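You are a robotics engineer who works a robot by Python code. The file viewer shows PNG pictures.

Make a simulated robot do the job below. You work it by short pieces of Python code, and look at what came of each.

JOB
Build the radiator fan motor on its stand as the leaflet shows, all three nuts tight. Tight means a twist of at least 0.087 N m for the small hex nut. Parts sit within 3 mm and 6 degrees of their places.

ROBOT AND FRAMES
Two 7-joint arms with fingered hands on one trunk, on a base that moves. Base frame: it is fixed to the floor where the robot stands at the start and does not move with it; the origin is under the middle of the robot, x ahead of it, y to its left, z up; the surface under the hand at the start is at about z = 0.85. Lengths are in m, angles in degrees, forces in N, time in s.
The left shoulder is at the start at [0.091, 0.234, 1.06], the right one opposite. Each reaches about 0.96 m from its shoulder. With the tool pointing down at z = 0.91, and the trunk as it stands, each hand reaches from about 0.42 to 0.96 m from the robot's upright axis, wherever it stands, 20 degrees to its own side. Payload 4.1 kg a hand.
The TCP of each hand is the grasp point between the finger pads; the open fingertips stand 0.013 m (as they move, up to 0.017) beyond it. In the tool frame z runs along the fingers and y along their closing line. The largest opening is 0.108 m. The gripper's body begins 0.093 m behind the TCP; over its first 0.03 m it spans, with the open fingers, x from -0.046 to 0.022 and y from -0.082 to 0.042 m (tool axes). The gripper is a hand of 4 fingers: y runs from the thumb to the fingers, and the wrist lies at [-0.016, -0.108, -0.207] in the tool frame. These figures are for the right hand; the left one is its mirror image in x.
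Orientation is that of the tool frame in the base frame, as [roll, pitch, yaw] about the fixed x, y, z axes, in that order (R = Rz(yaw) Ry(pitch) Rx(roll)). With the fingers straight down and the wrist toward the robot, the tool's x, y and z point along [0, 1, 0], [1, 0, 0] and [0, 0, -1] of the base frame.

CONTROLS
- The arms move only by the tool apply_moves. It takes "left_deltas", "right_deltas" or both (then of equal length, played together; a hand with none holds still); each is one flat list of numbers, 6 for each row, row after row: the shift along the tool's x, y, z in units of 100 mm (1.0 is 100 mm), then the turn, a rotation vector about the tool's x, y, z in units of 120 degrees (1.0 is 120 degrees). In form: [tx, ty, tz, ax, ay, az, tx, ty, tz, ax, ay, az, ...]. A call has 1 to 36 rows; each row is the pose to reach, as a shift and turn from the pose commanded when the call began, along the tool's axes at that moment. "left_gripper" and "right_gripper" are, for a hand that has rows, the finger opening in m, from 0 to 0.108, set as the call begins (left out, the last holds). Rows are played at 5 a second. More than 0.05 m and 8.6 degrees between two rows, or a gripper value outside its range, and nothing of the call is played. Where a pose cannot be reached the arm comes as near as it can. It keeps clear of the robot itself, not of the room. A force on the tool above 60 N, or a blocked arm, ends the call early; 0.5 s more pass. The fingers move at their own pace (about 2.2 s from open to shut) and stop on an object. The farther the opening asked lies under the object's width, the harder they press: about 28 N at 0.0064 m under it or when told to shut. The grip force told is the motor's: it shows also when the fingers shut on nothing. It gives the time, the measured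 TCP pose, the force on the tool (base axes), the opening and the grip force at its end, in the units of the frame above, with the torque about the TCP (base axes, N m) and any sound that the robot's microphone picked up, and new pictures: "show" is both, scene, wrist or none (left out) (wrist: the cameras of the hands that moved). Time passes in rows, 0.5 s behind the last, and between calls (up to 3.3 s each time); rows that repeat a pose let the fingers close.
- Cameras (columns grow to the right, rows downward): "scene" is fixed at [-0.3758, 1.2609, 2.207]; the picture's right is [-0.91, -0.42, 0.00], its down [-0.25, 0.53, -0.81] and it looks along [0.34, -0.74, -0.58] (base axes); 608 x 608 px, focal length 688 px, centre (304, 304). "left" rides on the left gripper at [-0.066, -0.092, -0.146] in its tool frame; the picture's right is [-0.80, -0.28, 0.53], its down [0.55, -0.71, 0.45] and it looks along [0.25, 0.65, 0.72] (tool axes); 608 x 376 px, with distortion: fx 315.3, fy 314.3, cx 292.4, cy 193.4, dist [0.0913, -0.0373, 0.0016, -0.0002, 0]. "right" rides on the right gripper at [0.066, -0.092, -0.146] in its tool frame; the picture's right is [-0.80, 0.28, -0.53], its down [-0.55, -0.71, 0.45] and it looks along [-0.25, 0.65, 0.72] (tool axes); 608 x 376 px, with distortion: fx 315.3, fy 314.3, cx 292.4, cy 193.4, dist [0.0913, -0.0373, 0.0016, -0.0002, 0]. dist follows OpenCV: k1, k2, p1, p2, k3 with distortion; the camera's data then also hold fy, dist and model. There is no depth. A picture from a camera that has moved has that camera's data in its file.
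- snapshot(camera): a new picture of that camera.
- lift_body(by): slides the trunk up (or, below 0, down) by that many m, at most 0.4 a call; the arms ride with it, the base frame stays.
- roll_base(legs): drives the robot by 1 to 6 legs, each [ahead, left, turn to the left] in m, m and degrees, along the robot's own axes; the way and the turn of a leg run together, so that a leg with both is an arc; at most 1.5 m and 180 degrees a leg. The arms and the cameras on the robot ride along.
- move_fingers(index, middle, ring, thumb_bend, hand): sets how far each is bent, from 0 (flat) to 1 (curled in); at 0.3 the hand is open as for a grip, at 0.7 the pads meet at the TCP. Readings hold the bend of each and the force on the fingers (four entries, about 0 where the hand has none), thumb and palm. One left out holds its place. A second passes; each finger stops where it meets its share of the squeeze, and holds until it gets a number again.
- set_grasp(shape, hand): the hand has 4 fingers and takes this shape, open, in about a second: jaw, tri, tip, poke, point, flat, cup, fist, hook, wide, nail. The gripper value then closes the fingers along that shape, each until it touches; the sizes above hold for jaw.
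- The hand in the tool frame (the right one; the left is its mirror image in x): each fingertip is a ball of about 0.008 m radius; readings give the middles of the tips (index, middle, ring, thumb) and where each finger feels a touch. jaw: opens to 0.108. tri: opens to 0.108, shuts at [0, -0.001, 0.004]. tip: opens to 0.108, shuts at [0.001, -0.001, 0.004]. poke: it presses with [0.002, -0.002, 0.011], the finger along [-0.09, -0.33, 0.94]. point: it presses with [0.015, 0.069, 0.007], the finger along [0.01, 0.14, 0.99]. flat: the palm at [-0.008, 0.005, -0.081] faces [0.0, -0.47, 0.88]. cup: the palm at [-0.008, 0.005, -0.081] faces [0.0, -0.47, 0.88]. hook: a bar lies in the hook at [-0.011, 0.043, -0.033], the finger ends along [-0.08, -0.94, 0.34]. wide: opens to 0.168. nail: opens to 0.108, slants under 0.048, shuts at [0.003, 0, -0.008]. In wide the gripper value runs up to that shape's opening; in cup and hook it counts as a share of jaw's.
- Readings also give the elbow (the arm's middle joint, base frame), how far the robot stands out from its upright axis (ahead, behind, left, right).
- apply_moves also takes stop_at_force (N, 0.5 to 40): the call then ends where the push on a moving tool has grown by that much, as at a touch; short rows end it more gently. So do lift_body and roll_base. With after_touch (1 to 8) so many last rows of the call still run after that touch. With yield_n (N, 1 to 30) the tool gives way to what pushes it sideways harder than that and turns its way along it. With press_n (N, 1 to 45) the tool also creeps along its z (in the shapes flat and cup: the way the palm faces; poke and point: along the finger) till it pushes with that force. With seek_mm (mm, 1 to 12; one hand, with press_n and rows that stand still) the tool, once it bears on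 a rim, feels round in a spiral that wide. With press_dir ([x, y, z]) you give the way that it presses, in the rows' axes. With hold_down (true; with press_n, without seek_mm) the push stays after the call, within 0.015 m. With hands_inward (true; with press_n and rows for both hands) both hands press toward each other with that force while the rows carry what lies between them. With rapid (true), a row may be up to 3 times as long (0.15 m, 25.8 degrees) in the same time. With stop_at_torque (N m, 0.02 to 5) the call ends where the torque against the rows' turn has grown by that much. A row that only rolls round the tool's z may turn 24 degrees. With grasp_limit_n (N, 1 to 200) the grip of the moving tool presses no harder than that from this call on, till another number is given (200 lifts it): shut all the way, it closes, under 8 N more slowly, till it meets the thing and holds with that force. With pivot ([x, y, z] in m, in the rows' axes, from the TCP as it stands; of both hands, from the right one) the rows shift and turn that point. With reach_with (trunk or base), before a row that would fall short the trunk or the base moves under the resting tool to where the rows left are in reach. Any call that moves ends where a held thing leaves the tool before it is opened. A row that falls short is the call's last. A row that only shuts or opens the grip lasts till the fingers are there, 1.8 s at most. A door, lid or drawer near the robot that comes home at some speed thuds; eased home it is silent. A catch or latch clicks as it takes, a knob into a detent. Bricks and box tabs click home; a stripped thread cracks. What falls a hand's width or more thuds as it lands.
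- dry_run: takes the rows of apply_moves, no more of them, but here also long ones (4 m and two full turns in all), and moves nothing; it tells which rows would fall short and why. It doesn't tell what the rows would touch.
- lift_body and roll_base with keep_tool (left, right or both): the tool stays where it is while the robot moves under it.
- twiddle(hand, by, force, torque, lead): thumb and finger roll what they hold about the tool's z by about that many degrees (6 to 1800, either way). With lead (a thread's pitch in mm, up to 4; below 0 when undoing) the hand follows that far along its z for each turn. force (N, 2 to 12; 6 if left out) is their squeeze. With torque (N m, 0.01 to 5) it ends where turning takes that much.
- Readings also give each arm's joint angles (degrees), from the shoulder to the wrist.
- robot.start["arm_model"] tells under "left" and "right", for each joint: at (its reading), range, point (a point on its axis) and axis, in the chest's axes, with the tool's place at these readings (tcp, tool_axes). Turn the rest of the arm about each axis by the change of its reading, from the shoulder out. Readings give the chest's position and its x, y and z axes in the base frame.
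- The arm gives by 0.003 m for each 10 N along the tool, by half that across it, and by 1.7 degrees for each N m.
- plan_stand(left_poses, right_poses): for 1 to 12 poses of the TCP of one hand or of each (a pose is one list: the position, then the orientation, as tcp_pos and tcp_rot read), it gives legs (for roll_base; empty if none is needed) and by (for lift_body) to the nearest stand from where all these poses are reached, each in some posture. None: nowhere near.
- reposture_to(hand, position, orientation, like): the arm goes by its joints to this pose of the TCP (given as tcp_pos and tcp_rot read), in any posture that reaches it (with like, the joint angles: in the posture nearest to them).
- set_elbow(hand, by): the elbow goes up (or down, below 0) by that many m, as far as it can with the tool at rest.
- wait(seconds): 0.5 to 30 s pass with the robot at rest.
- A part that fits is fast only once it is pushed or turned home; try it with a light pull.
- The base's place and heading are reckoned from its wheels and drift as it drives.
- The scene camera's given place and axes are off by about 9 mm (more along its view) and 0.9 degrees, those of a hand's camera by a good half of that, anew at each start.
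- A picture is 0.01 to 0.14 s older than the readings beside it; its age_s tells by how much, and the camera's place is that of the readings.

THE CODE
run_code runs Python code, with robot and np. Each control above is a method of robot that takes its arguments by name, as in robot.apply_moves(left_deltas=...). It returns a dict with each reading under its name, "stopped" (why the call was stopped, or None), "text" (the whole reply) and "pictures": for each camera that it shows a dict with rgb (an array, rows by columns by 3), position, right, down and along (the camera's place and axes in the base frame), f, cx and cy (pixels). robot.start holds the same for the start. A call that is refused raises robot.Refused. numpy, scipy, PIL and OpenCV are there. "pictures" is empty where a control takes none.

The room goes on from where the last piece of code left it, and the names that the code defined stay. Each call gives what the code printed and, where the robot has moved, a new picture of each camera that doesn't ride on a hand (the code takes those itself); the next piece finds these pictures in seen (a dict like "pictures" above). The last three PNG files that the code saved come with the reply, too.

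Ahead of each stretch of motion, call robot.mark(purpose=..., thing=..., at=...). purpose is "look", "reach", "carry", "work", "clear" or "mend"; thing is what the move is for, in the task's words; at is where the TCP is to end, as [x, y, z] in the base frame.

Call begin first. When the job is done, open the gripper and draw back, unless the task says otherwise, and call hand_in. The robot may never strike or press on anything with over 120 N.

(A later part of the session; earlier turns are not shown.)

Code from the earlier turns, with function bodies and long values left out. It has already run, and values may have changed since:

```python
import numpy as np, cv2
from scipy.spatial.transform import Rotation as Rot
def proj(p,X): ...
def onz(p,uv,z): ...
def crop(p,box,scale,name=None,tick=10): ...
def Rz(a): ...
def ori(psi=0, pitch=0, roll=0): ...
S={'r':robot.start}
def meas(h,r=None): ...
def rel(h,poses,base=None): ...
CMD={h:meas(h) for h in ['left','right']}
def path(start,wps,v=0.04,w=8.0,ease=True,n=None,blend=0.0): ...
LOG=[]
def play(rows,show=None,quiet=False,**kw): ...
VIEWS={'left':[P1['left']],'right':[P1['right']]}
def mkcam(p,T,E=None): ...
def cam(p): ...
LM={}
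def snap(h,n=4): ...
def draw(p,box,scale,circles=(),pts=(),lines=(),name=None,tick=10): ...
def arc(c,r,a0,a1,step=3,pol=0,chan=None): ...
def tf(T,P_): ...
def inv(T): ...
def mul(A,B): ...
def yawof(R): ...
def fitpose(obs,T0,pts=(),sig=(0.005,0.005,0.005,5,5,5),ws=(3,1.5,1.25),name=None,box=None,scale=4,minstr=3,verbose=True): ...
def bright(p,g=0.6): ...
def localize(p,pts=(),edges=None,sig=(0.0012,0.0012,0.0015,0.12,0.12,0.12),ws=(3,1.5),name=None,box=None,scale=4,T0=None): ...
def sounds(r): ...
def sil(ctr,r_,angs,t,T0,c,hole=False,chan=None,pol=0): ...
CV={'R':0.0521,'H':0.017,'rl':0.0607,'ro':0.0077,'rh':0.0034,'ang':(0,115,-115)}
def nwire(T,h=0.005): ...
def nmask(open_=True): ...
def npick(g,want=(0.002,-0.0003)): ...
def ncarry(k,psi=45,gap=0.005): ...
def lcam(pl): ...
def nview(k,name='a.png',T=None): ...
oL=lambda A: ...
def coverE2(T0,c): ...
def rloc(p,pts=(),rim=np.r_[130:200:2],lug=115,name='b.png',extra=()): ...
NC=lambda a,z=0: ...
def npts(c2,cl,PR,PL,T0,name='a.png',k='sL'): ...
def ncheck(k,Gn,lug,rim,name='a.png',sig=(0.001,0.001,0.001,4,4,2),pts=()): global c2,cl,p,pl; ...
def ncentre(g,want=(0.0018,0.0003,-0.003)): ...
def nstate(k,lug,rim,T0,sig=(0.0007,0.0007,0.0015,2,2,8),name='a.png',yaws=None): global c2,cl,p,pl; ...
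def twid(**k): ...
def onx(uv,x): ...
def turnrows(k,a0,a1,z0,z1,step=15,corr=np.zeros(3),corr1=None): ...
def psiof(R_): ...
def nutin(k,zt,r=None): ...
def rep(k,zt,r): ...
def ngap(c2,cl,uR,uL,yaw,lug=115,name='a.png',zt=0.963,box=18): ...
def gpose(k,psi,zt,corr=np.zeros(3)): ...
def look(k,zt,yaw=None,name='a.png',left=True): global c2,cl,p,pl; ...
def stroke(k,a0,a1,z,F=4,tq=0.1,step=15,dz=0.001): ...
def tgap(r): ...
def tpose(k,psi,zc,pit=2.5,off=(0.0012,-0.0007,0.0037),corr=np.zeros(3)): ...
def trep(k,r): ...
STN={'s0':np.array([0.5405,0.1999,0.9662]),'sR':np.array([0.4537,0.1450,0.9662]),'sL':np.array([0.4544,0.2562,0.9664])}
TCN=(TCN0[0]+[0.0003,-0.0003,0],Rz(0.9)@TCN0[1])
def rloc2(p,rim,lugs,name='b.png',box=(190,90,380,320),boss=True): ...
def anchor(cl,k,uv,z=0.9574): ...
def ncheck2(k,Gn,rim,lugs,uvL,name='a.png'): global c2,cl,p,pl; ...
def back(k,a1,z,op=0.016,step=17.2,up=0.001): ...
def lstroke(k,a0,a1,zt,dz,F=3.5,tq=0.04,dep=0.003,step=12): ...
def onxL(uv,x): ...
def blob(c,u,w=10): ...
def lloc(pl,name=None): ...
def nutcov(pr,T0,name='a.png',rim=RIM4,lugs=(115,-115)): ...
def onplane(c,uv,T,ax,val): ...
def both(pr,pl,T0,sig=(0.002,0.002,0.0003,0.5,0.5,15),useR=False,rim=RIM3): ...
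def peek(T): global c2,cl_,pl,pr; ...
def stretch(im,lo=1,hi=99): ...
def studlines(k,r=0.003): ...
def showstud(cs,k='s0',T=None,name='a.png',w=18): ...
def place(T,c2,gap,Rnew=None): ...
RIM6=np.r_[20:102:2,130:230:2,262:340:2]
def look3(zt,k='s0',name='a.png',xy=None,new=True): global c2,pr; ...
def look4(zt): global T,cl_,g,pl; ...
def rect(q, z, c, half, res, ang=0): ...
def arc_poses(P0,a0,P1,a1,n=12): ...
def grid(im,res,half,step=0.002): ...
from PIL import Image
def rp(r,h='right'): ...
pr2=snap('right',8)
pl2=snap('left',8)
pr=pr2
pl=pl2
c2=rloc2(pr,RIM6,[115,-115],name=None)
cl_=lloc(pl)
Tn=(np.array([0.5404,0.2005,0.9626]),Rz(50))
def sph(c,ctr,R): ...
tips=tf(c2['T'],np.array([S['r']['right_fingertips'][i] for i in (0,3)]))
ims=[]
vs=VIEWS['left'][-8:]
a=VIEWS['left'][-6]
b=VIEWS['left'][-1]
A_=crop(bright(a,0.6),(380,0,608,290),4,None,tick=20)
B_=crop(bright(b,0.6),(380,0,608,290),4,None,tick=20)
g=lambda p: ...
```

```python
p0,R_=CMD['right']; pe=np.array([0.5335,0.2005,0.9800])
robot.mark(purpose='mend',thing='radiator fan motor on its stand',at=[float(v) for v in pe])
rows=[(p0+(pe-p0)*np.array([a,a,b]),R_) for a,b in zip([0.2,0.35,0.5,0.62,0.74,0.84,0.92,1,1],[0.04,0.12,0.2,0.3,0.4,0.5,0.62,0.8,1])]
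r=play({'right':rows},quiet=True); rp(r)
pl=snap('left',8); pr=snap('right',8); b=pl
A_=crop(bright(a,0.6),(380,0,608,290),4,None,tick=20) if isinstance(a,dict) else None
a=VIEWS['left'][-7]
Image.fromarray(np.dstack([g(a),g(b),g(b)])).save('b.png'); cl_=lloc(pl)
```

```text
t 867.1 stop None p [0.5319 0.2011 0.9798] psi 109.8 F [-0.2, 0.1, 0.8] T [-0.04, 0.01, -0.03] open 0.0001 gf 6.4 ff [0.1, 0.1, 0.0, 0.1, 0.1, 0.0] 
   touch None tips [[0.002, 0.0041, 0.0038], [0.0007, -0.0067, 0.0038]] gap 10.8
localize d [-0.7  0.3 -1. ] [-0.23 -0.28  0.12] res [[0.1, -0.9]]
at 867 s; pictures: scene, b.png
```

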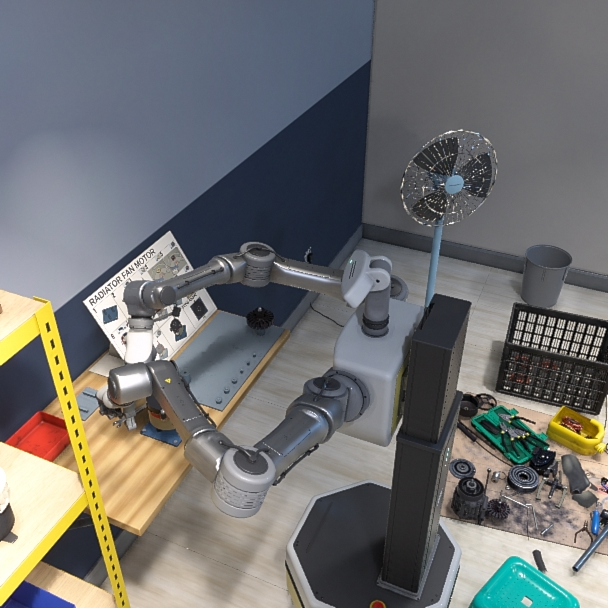

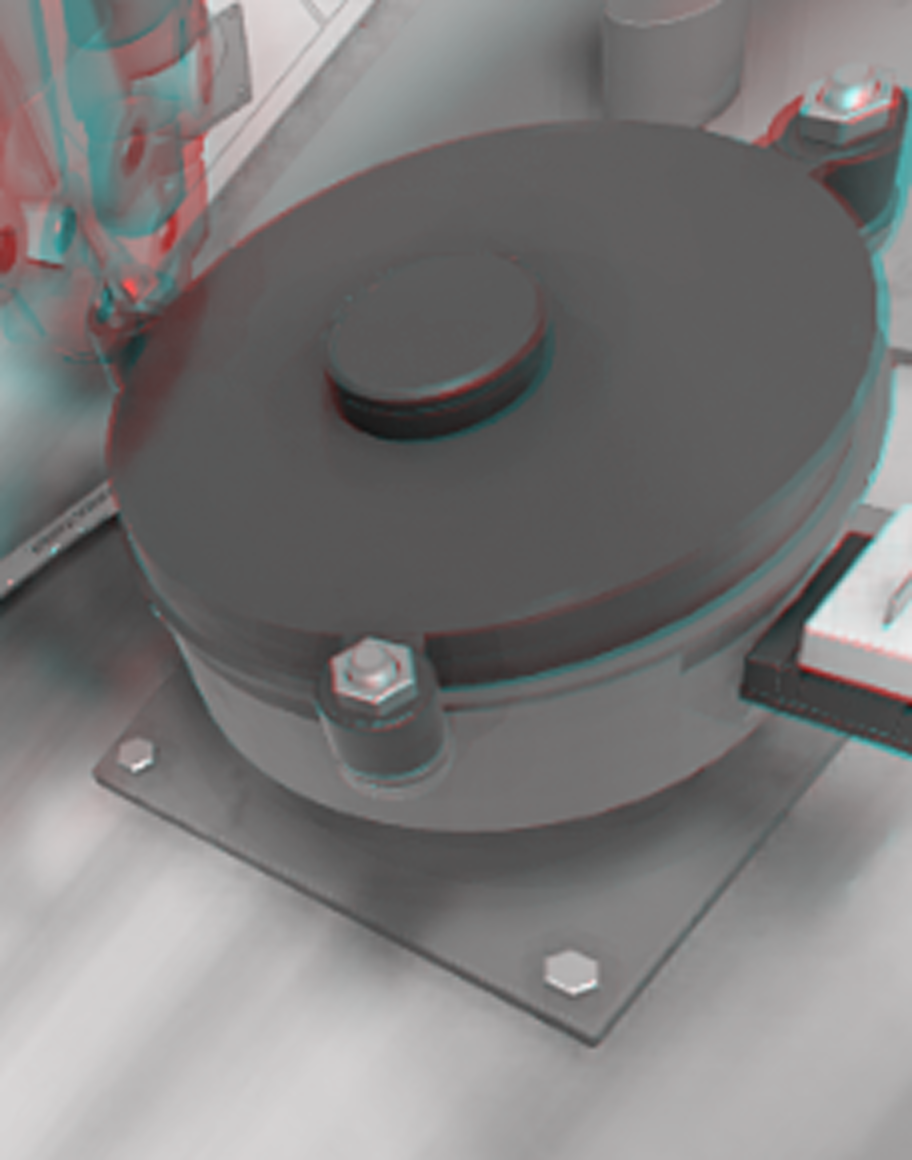

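```python
for n in ['STAND','MK','PEG','HC','HC0','TH','STUD','CV']:
    v=globals()[n]; print(n, str(v)[:400])
print({k:np.round(v['X'],4).tolist() for k,v in LM.items()})
ims=[]
for n in ['L3','L4','L5','L6']:
    p=globals()[n]; print(n,p['position']); ims.append(np.clip(p['rgb'],0,255).astype(np.uint8))
Image.fromarray(np.vstack([np.hstack(ims[:2]),np.hstack(ims[2:])])).save('a.png')
```

```text
STAND [{'P': array([[0.53762151, 0.15065733, 0.85613028],
       [0.53763895, 0.1558412 , 0.85612348],
       [0.53765639, 0.16102507, 0.85611669],
       [0.53767382, 0.16620894, 0.8561099 ],
       [0.53769126, 0.17139281, 0.8561031 ],
       [0.5377087 , 0.17657667, 0.85609631],
       [0.53772614, 0.18176054, 0.85608952],
       [0.53774357, 0.18694441, 0.85608272],
       [0.53776101, 0.19212828, 0
MK {'b1': array([ 0.04759642, -0.02069277, -0.01232586]), 'b0': array([ 0.04753427, -0.02083514, -0.00184001]), 'r1': array([ 0.02084687, -0.04752913, -0.01231571]), 'r0': array([ 0.0207123 , -0.04758793, -0.00219767])}
PEG [ 0.40338296 -0.01475212  0.86835806]
HC [0.4801 0.201  0.9374]
HC0 [0.5867 0.3821]
TH (array([0.47965787, 0.20121067, 0.93620519]), array([[ 0.99991541, -0.00120292, -0.01295053],
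       [ 0.00108538,  0.99995819, -0.00907941],
       [ 0.01296091,  0.00906458,  0.99987492]]))
STUD [array([0.0607, 0.    , 0.0273]), array([-0.02565293,  0.05501288,  0.0273    ]), array([-0.02565293, -0.05501288,  0.0273    ])]
CV {'R': 0.0521, 'H': 0.017, 'rl': 0.0607, 'ro': 0.0077, 'rh': 0.0034, 'ang': (0, 115, -115)}
Traceback (most recent call last):
  File "code435", line 3, in <module>
    print({k:np.round(v['X'],4).tolist() for k,v in LM.items()})
             ~~~~~~~~^^^^^^^^^^
TypeError: unsupported operand type(s) for *: 'NoneType' and 'float'
at 867 s; pictures: none, as the robot has not moved
```

```python
c=[]
for h in ('left','right'):
    for i,p in enumerate(VIEWS[h][:14]):
        u=proj(p,np.array([0.48,0.2,0.884]))[0]; d=np.linalg.norm(p['position']-[0.48,0.2,0.884])
        if 30<u[0]<580 and 30<u[1]<350 and (np.array([0.48,0.2,0.884])-p['position'])@p['along']>0: c.append((h,i,u.round(),round(d,2)))
print(c)
ims=[]
for h,i,u,d in c[:6]:
    p=VIEWS[h][i]; w=int(0.075/d*315); u=u.astype(int); im=np.clip(bright(p,0.7)['rgb'],0,255).astype(np.uint8); im=cv2.copyMakeBorder(im,200,200,200,200,0)
    ims.append(cv2.resize(im[u[1]+200-w:u[1]+200+w,u[0]+200-w:u[0]+200+w],(560,560),interpolation=cv2.INTER_CUBIC))
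while len(ims)<6: ims.append(ims[0]*0)
Image.fromarray(np.vstack([np.hstack(ims[:3]),np.hstack(ims[3:])])).save('a.png')
```

```text
[('left', 1, array([519., 255.]), np.float64(0.35)), ('left', 5, array([310., 290.]), np.float64(0.24)), ('left', 6, array([300., 287.]), np.float64(0.22)), ('left', 7, array([298., 287.]), np.float64(0.22)), ('left', 8, array([305., 289.]), np.float64(0.22)), ('left', 9, array([294., 286.]), np.float64(0.22)), ('left', 10, array([301., 287.]), np.float64(0.22)), ('left', 11, array([495., 223.]), np.float64(0.37)), ('left', 12, array([495., 223.]), np.float64(0.37)), ('left', 13, array([495., 223.]), np.float64(0.37)), ('right', 7, array([310., 328.]), np.float64(0.27)), ('right', 8, array([331., 326.]), np.float64(0.25)), ('right', 9, array([329., 326.]), np.float64(0.25)), ('right', 10, array([330., 326.]), np.float64(0.25)), ('right', 11, array([345.,  40.]), np.float64(0.42))]
at 867 s; pictures: a.png
```

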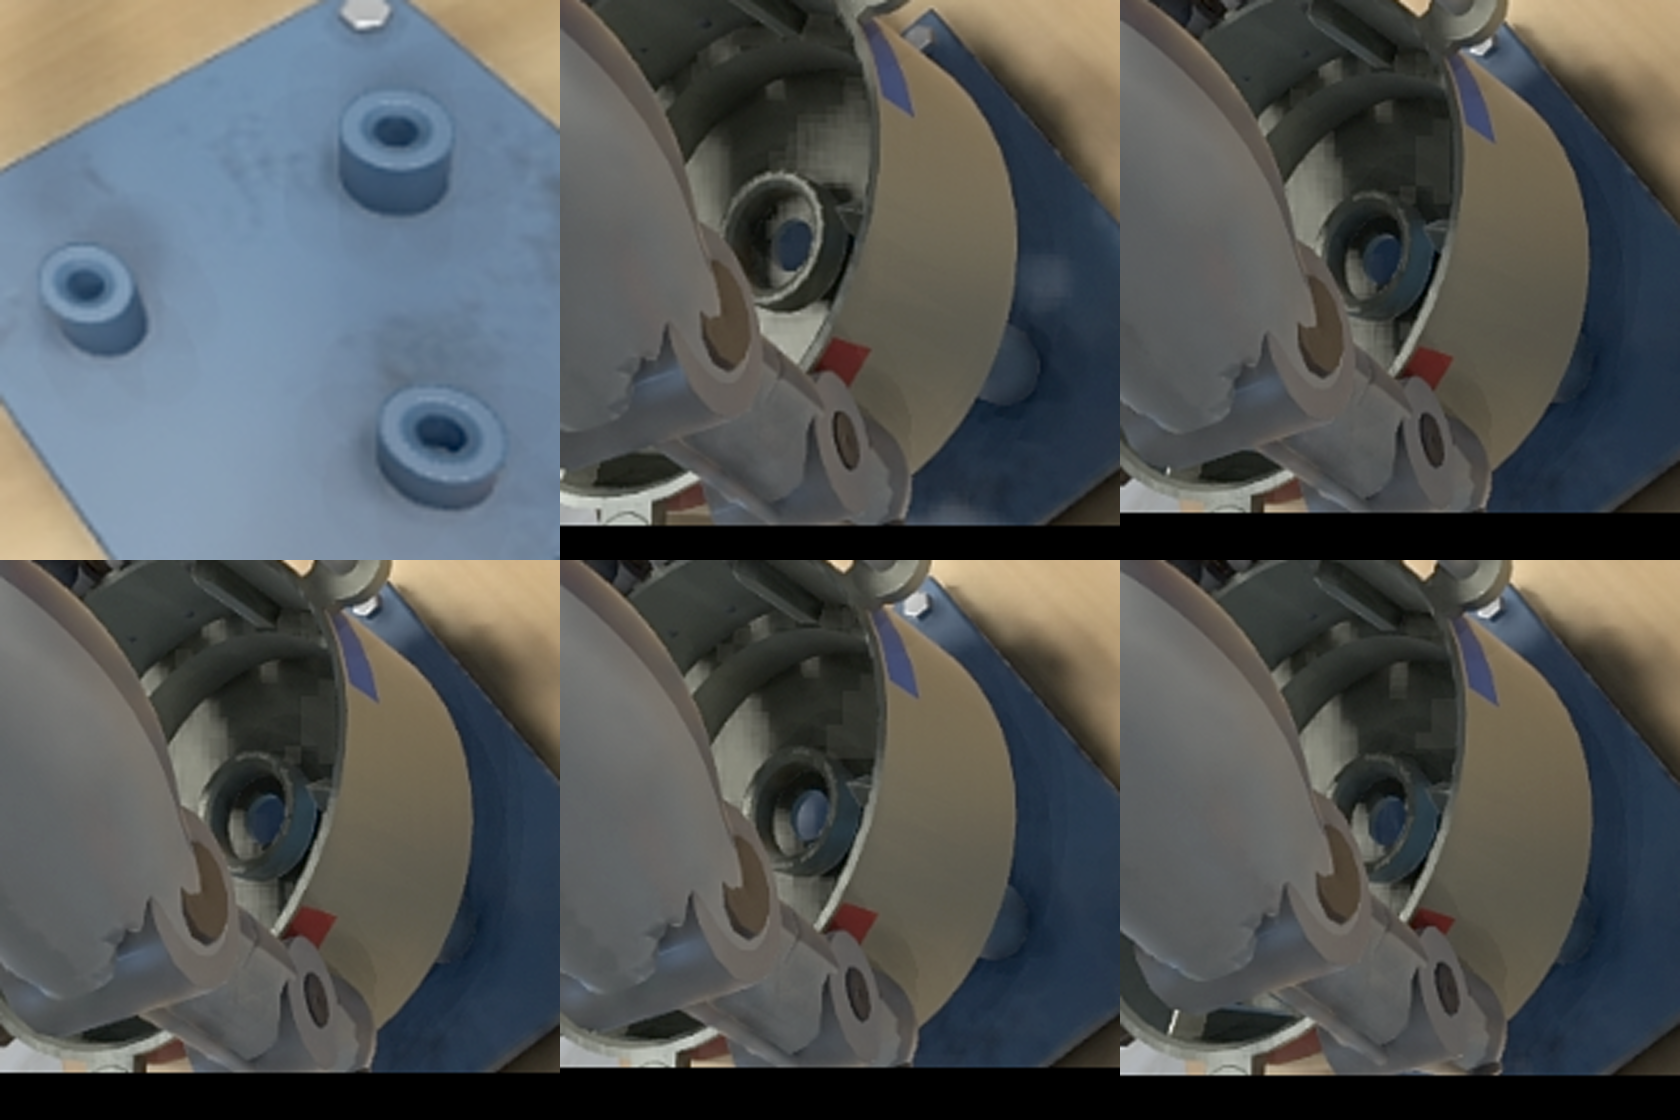

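```python
p=VIEWS['left'][1]; c=cam(p); u=np.array([519,255]); w=int(0.075/0.35*315)
for q in [(396,130),(86,285),(442,433)]:
    uv=u-w+(np.array(q)+0.5)*2*w/560-0.5
    for z in (0.868,0.872): 
        X_=onz(c,uv,z); X_=np.ravel(X_); d=X_[:2]-[0.48,0.201]; print(z,X_.round(4),'r %.1f ang %.0f'%(np.linalg.norm(d)*1000,np.degrees(np.arctan2(d[1],d[0]))))
```

```text
0.868 [0.4999 0.1636 0.868 ] r 42.4 ang -62
0.872 [0.4986 0.1647 0.872 ] r 40.8 ang -63
0.868 [0.4999 0.2321 0.868 ] r 36.9 ang 57
0.872 [0.4986 0.2324 0.872 ] r 36.5 ang 59
0.868 [0.4463 0.198  0.868 ] r 33.9 ang -175
0.872 [0.4456 0.1987 0.872 ] r 34.5 ang -176
at 867 s; pictures: none, as the robot has not moved
```

```python
def gray(p): return cv2.cvtColor(np.clip(bright(p,0.6)['rgb'],0,255).astype(np.uint8),cv2.COLOR_RGB2GRAY).astype(np.float32)
def shift(a,b,u,w=12,s=6):
    A_=gray(a)[u[1]-w:u[1]+w,u[0]-w:u[0]+w]; B_=gray(b)[u[1]-w-s:u[1]+w+s,u[0]-w-s:u[0]+w+s]
    A_=cv2.resize(A_,None,fx=8,fy=8,interpolation=cv2.INTER_CUBIC); B_=cv2.resize(B_,None,fx=8,fy=8,interpolation=cv2.INTER_CUBIC)
    m=cv2.matchTemplate(B_,A_,cv2.TM_CCOEFF_NORMED); j=np.unravel_index(m.argmax(),m.shape); return np.array([j[1],j[0]])/8-s
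LREF=VIEWS['left'][-7]; print(LREF['position'],pl['position'])
for u in [(413,188),(522,242),(355,165),(310,110),(472,170),(490,90),(588,24),(585,160)]:
    print(u,shift(LREF,pl,u))
def coverE(T0,c):
    E=[sil((0,0,0),CV['R'],np.r_[20:100:2,134:230:2,258:340:2],CV['H'],T0,c),arc((0,0,0),CV['R'],20,100,2),arc((0,0,0),CV['R'],134,230,2)]
    for lug in (115,-115): E+=[sil(oL(lug),CV['ro'],lug+np.arange(-120,121,8),CV['H'],T0,c),arc(oL(lug),CV['ro'],lug-120,lug+120,8)]
    out=[]
    for e in E:
        u=proj(c,tf(T0,e['P'])); ok=(u[:,0]>4)&(u[:,0]<603)&(u[:,1]>4)&(u[:,1]<371); e=dict(e)
        for k in 'PTO': e[k]=e[k][ok]
        if ok.any(): out.append(e)
    return out
c0=cam(bright(LREF,0.5)); print(TCN[0],yawof(TCN[1]))
Ta=fitpose([(c0,coverE(TCN,c0))],TCN,sig=(0.002,0.002,0.0002,0.2,0.2,2),ws=(3,2,1.5))
d=np.mean([shift(LREF,pl,u) for u in [(413,188),(522,242)]],0)
c1=dict(c0,rgb=bright(pl,0.5)['rgb'],cx=c0['cx']+d[0],cy=c0['cy']+d[1])
Tb=fitpose([(c1,coverE(Ta,c1))],Ta,sig=(0.002,0.002,0.001,1,1,2),ws=(4,2.5,1.5),name='a.png',box=(390,0,608,220),scale=5)
print((Tb[0]-Ta[0])*1000,Rot.from_matrix(Tb[1]@Ta[1].T).as_rotvec(degrees=True))
```

```text
[0.3753 0.3399 1.1581] [0.3753 0.3405 1.1568]
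(413, 188) [0.125 0.   ]
(522, 242) [0.125 0.   ]
(355, 165) [0.125 0.   ]
(310, 110) [0. 0.]
(472, 170) [ 0.875 -0.125]
(490, 90) [-2.125 -0.75 ]
(588, 24) [-2.125 -0.625]
(585, 160) [ 0.25 -1.25]
[0.4799816  0.2010251  0.95743569] -0.9003486870190024
pose [0.48   0.201  0.9574] yaw -0.97 zaxis [-0.2   0.32] n 299 med px 0.13 sd [0.04 0.06 0.09] [0.06 0.07 0.05]
pose [0.4814 0.2009 0.9575] yaw 0.04 zaxis [-0.21  0.24] n 296 med px 0.15 sd [0.04 0.06 0.1 ] [0.07 0.08 0.05]
[ 1.43855843 -0.11739631  0.09807968] [ 0.08057954 -0.0031358   1.00225511]
at 867 s; pictures: a.png
```

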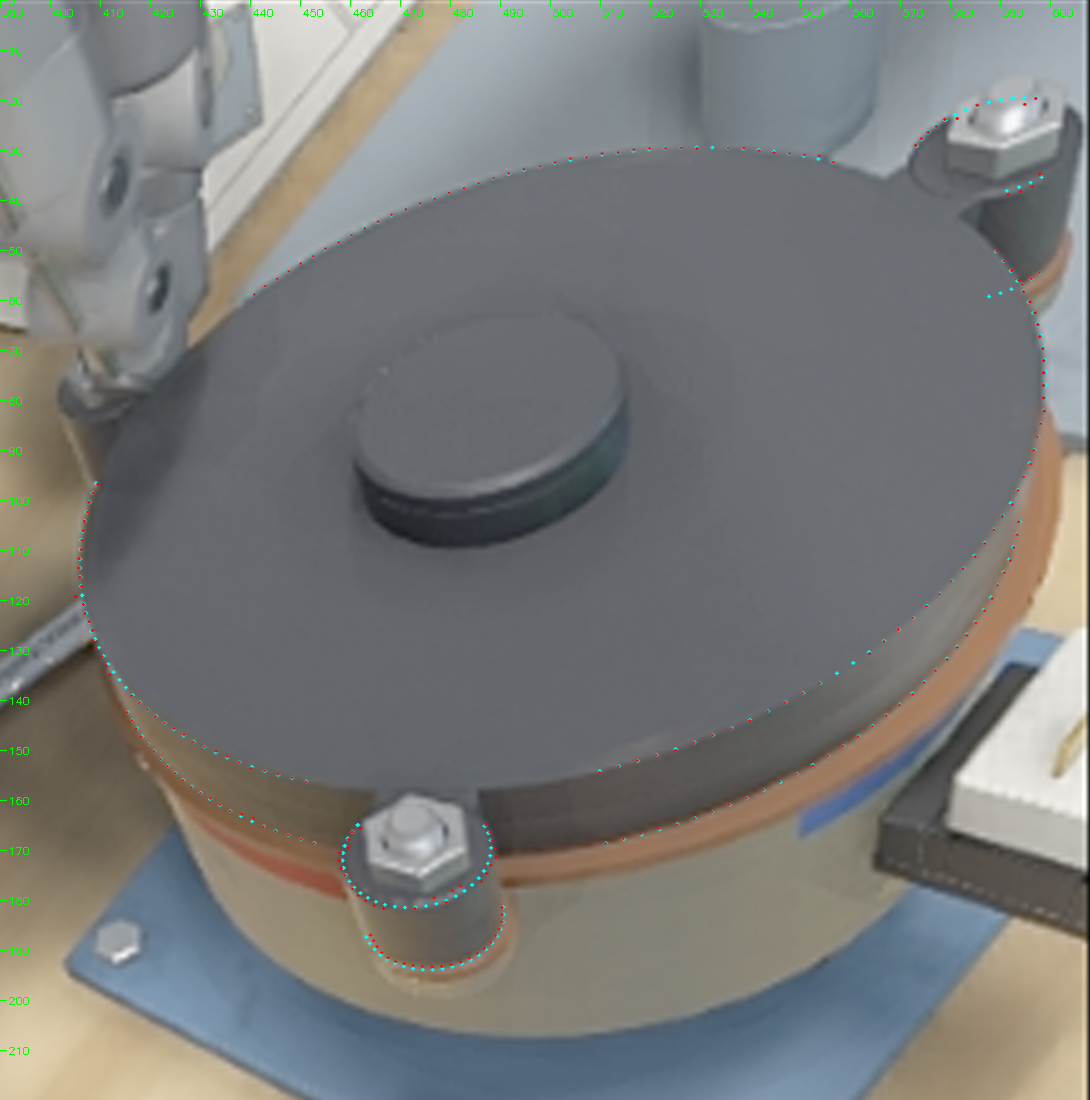

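```python
dW=mul(Tb,inv(Ta)); dyaw=yawof(Tb[1])-yawof(Ta[1]); dxy=(Tb[0]-Ta[0])*[1,1,0]
def movecover(dxy,dyaw):
    global TCN
    c=TCN[0].copy()
    for k in STN: STN[k]=c+dxy+Rz(dyaw)@(np.array(STN[k])-c)
    TCN=(c+dxy,Rz(dyaw)@TCN[1])
print(STN); movecover(dxy,dyaw); print(TCN[0],yawof(TCN[1]),STN)
def pokepose(h,xy,psi,pitch,z):
    R_=ori(psi,pitch); return (np.r_[xy,z]-R_@np.array([-0.002 if h=='left' else 0.002,-0.002,0.011]),R_)
for psi in (-30,-50,-70):
    P_=pokepose('left',(0.446,0.203),psi,19,0.961)
    ps=path(CMD['left'],[(P_[0]+[0.005,0.03,0.028],P_[1]),P_],0.035,8,blend=0.8)
    print(psi,P_[0],len(ps),robot.dry_run(left_deltas=rel('left',ps))['text'][:300])
print(P_[1]@np.array([0.09,-0.33,0.94]))
```

```text
{'s0': array([0.5404, 0.2005, 0.9662]), 'sR': array([0.45287983, 0.14659268, 0.9662    ]), 'sL': array([0.4544, 0.2562, 0.9664])}
[0.48142015 0.2009077  0.95743569] 0.10161192310816212 {'s0': array([0.5418385, 0.2014392, 0.9662   ]), 'sR': array([0.45527437, 0.14600969, 0.9662    ]), 'sL': array([0.45487765, 0.25562683, 0.9664    ])}
-30 [0.44553623 0.20557716 0.97205184] 6 every row is in reach
left fingertips at the last pose, as now bent (base frame): [[0.457, 0.197, 0.986], [0.433, 0.225, 1.019], [0.435, 0.243, 1.026], [0.428, 0.216, 0.974]]
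-50 [0.44644564 0.20558035 0.97205184] 7 every row is in reach
left fingertips at the last pose, as now bent (base frame): [[0.454, 0.193, 0.986], [0.441, 0.228, 1.019], [0.45, 0.244, 1.026], [0.433, 0.221, 0.974]]
-70 [0.4473013  0.20527232 0.97205184] 9 every row is in reach
left fingertips at the last pose, as now bent (base frame): [[0.45, 0.191, 0.986], [0.449, 0.228, 1.019], [0.463, 0.24, 1.026], [0.44, 0.224, 0.974]]
[ 0.08252464  0.03640781 -0.99622495]
at 867 s; pictures: scene
```

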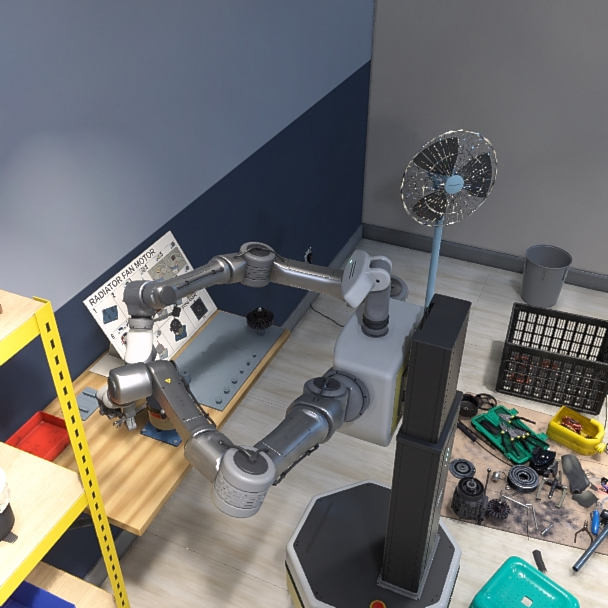

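```python
for psi,pit in ((-20,19),(-12,19),(-5,19),(-12,12)):
    P_=pokepose('left',(0.446,0.203),psi,pit,0.961)
    ps=path(CMD['left'],[(P_[0]+[0.005,0.03,0.028],P_[1]),P_],0.035,8,blend=0.8)
    c=mkcam(pl,P_)
    print(psi,pit,P_[0],len(ps),robot.dry_run(left_deltas=rel('left',ps))['text'][:200].split('\n')[0],c['position'].round(3),proj(c,STN['s0']).round(),proj(c,tf(P_,np.array([[0,0,0],[-0.02,0.03,-0.05]]))).round())
```

```text
-20 19 [0.44509576 0.20545747 0.97205184] 6 every row is in reach [0.297 0.191 1.076] [[257. 197.]] [[290. 250.]
 [251. 148.]]
-12 19 [0.44476255 0.20530771 0.97205184] 6 every row is in reach [0.3   0.17  1.076] [[269. 187.]] [[290. 250.]
 [251. 148.]]
-5 19 [0.44449053 0.2051397  0.97205184] 6 left hand would fall short: row 5, 6 (row 5: joint 2, 4 at its end (1 is at the shoulder); short by 0.009 m and 1.0 degrees; another posture of the arm reaches the last pose; with reach_with the robot [0.306 0.153 1.076] [[280. 178.]] [[290. 250.]
 [251. 148.]]
-12 12 [0.44609232 0.20502506 0.97217545] 6 every row is in reach [0.315 0.167 1.091] [[260. 179.]] [[290. 250.]
 [251. 148.]]
at 867 s; pictures: scene
```

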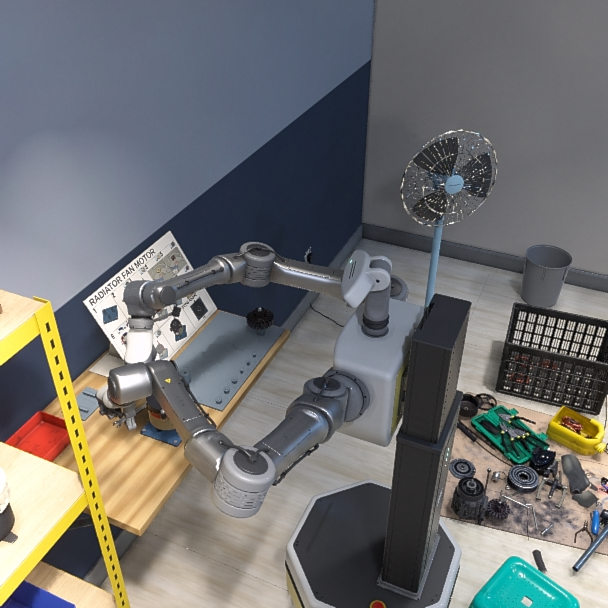

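```python
PLH=pokepose('left',(0.447,0.208),-14,18,0.961)
robot.mark(purpose='reach',thing='radiator fan motor (hold it down)',at=[float(v) for v in PLH[0]])
r=robot.set_grasp(shape='poke',hand='left'); S['r']=r; LOG.append(r); print(r['left_fingertips'])
lp=path(CMD['left'],[(PLH[0]+[0.003,0.02,0.024],PLH[1]),PLH],0.035,8,blend=0.8)
OFFR=np.array([0.0005,0.0013,-0.0005])
def tippose(k,psi,depth,g=(0.0012,-0.0006),off=None,zt=0.9626):
    R_=ori(psi,0); return (np.r_[STN[k][:2],zt]-R_@np.r_[g,depth]-(OFFR if off is None else off),R_)
H_=tippose('s0',110,0.013); p0,R_=CMD['right']; n=len(lp)
rp_=[(p0+(H_[0]-p0)*np.array([a,a,b]),R_) for a,b in zip(np.interp(range(n),[0,1,n-2],[0,0.1,1]),np.interp(range(n),[0,n-3,n-1],[0,0,1]))]
r=play({'left':lp,'right':rp_},quiet=True,right_gripper=0.015); rp(r); print(r['left_tcp_pos'],r['left_force'],r['left_fingertips'],r['left_joint angles'])
pl=snap('left',8); pr=snap('right',8)
Image.fromarray(np.vstack([np.clip(bright(q,0.7)['rgb'],0,255).astype(np.uint8) for q in (pr,pl)])).resize((1216,1504),Image.BICUBIC).save('a.png')
```

```text
[[-0.0019, 0.0061, 0.0046], [0.0089, -0.0035, -0.0484], [0.0265, -0.0081, -0.053], [-0.0065, -0.0003, -0.0415]]
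t 872.6 stop None p [0.5418 0.2025 0.9742] psi 109.8 F [0.8, -0.3, -0.6] T [-0.02, -0.04, 0.0] open 0.0161 gf 0.0 ff [0.0, 0.1, 0.1, 0.0, 0.0, 0.1] 
   touch None tips [[-0.0004, 0.0147, 0.0039], [0.0003, -0.0156, 0.0019]] gap 30.3
[0.447, 0.211, 0.9729] [0.1, -0.7, 0.1] [[-0.002, 0.0012, 0.0042], [0.0097, -0.0037, -0.051], [0.0267, -0.0066, -0.0601], [-0.0068, -0.0049, -0.0438]] [1.2, 138.1, -17.9, 144.5, -1.0, -19.9, 129.2]
at 873 s; pictures: scene, a.png
```

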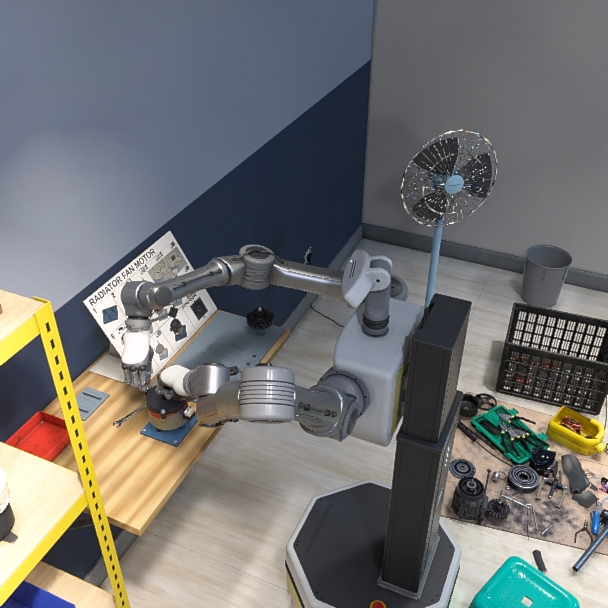

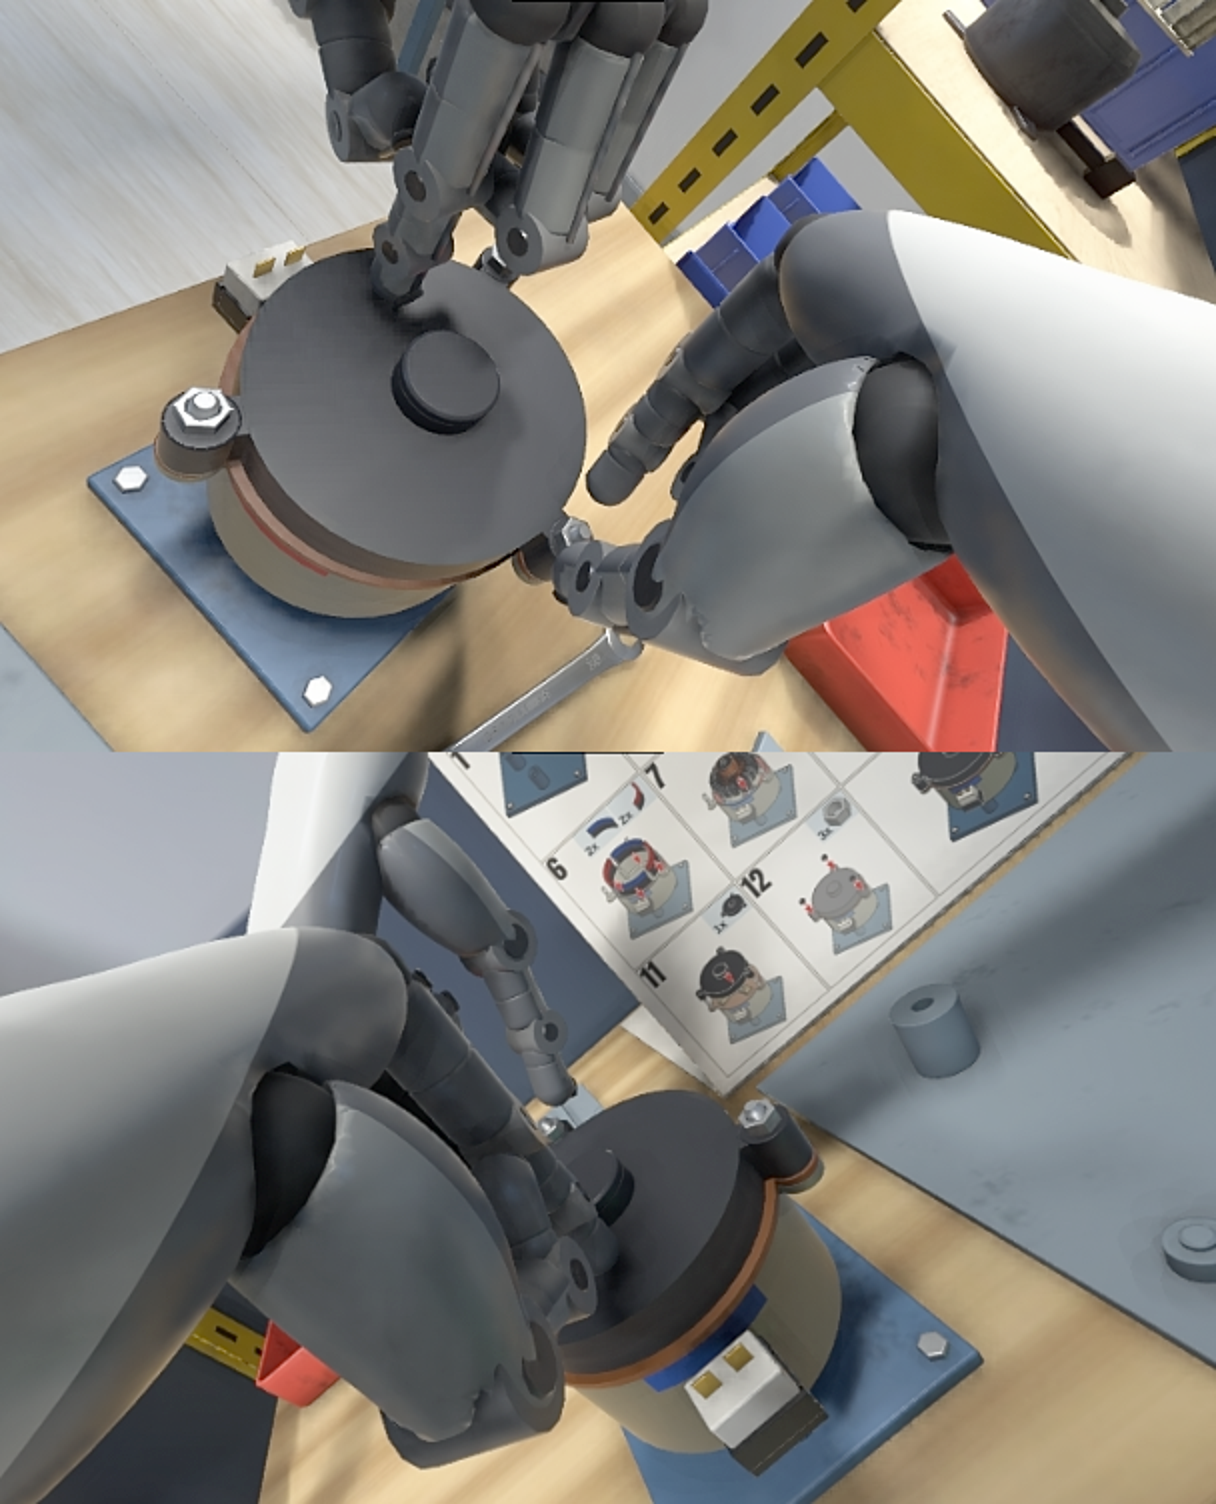

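```python
robot.mark(purpose='work',thing='radiator fan motor (hold it down)',at=[float(v) for v in PLH[0]-[0,0,0.005]])
r=play({'left':[CMD['left']]*6},quiet=True,press_n=14,hold_down=True); print(r['text'][:200]); print(r['left_tcp_pos'],r['left_force'],r['left_fingertips'],r.get('left_touch'),r['left_finger forces']); sounds(r)
print([l for l in r['text'].split('\n') if not l.startswith(('left_','right_','chest','trunk','robot x','stands'))])
pl=snap('left',16); pr=snap('right',12)
T,g_,im=look3(0.9626)
Image.fromarray(np.hstack([im,crop(bright(pl,0.7),(240,130,312,202),12,None)])).save('a.png')
```

```text
CMD reset to measured
time_s: 874.1
left_tcp_pos: [0.445, 0.211, 0.9673]
left_tcp_rot: [161.7, 0.4, 75.9]
left_force: [-1.0, 0.5, 9.3]
left_mean force: [-1.6, 0.3, 10.42]
left_still pressing with: 14
left_wrist_torque: [-0
[0.445, 0.211, 0.9673] [-1.0, 0.5, 9.3] [[-0.003, 0.0008, 0.0028], [0.0097, -0.0037, -0.051], [0.0267, -0.0066, -0.0601], [-0.0068, -0.0049, -0.0438]] None [0.1, 0.1, 0.0, 0.1, 0.0, 0.1]
['time_s: 874.1', "left joints allow a turn about the tool's z of: [360.0, 0.0]"]
  nut [0.5412 0.2014 0.9623] yaw 2.9 in tool [ 0.6 -1.3 12.6] psi 110.5
at 874 s; pictures: scene, a.png
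```

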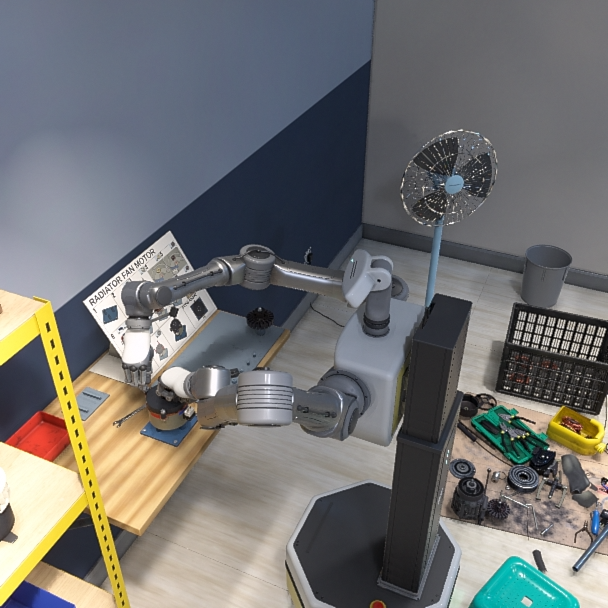

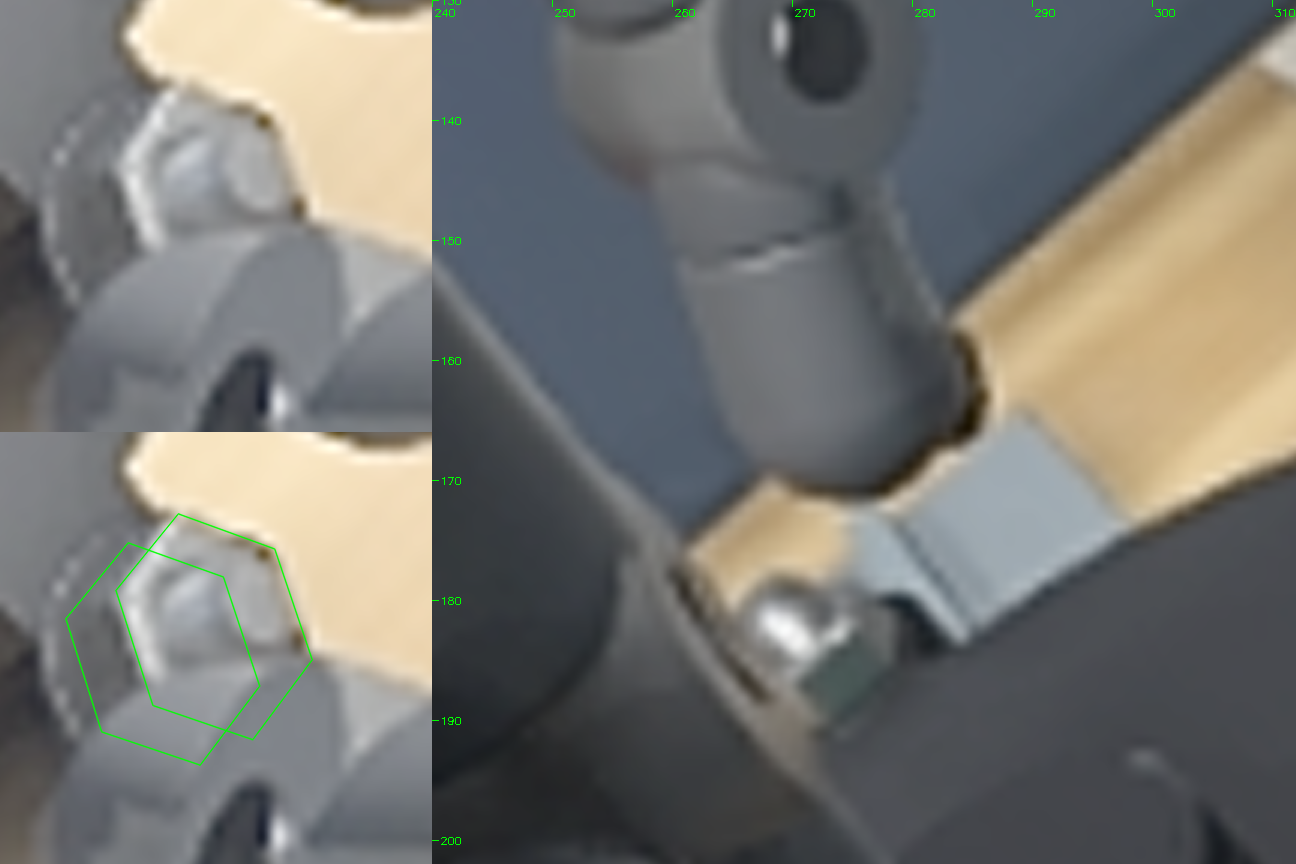

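```python
plb=bright(pl,0.6); plb.pop('Tfit',None); c0=cam(plb)
E=[sil((0,0,0),CV['R'],np.r_[-100:-14:2,-128:-175:-2],CV['H'],TCN,c0),arc((0,0,0),CV['R'],-100,-14,2),arc((0,0,0),CV['R'],-200,-130,2),sil(oL(-115),CV['ro'],-115+np.arange(-120,121,8),CV['H'],TCN,c0),arc(oL(-115),CV['ro'],-235,5,8)]
W=[dict(e,P=tf(TCN,e['P']),T=e['T']@TCN[1].T,O=e['O']@TCN[1].T) for e in E]
cl_=localize(plb,pts=[],edges=W,sig=(0.002,0.002,0.002,0.3,0.3,0.3),ws=(4,2.5,1.5),name='b.png',box=(240,150,430,330),scale=6)
Tt=c2['T']; print(Tt[0],meas('right')[0])
def profile(c,Tt,x0=0.0005,ys=(-35,20),zs=(-22,25),s=18):
    Y_,Z_=np.meshgrid(np.arange(ys[0]*s,ys[1]*s)/s/1000,np.arange(zs[0]*s,zs[1]*s)/s/1000)
    uv=proj(c,tf(Tt,np.c_[np.full(Y_.size,x0),Y_.ravel(),Z_.ravel()])).reshape(*Y_.shape,2).astype(np.float32)
    im=cv2.remap(np.clip(c['rgb'],0,255).astype(np.uint8),uv[...,0],uv[...,1],cv2.INTER_CUBIC).copy()
    f=lambda y,z:(int((y-ys[0])*s),int((z-zs[0])*s))
    for y in range(ys[0],ys[1]+1,5):
        cv2.putText(im,str(y),(f(y,0)[0],12),0,0.45,(0,255,0),1)
        for z in range(-20,zs[1]+1,5): cv2.drawMarker(im,f(y,z),(0,255,0),cv2.MARKER_CROSS,7,1)
    for z in range(-20,zs[1]+1,5): cv2.putText(im,str(z),(2,f(0,z)[1]),0,0.45,(0,255,0),1)
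    for i in (0,3):
        t=np.array(S['r']['right_fingertips'][i])*1000; cv2.circle(im,f(t[1],t[2]),8*s,(255,0,0),1); cv2.drawMarker(im,f(t[1],t[2]),(255,0,0),cv2.MARKER_CROSS,11,1)
    n=tf(inv(Tt),np.r_[STN['s0'][:2],0.9626])[0]*1000
    cv2.polylines(im,[np.array([f(n[1]+a,n[2]+b) for a,b in [(-7.7,15),(-7.7,5.2),(-5,5.2),(-5,0),(-3,0),(-3,-3.8),(3,-3.8),(3,0),(5,0),(5,5.2),(7.7,5.2),(7.7,15)]])],False,(255,255,0),1)
    print('view dir in tool',(lambda v:(v/np.linalg.norm(v)).round(2))(tf(inv(Tt),c['position'])[0]),'nut',n.round(1))
    return im
Image.fromarray(profile(cl_,Tt)).save('a.png')
```

```text
localize d [ 1.8  0.4 -0.2] [-0.34 -0.01  0.19] res []
[0.54129738 0.202944   0.97485654] [0.5399 0.2018 0.9756]
view dir in tool [ 0.89  0.25 -0.38] nut [ 0.  -1.5 12.3]
at 874 s; pictures: b.png, a.png
```

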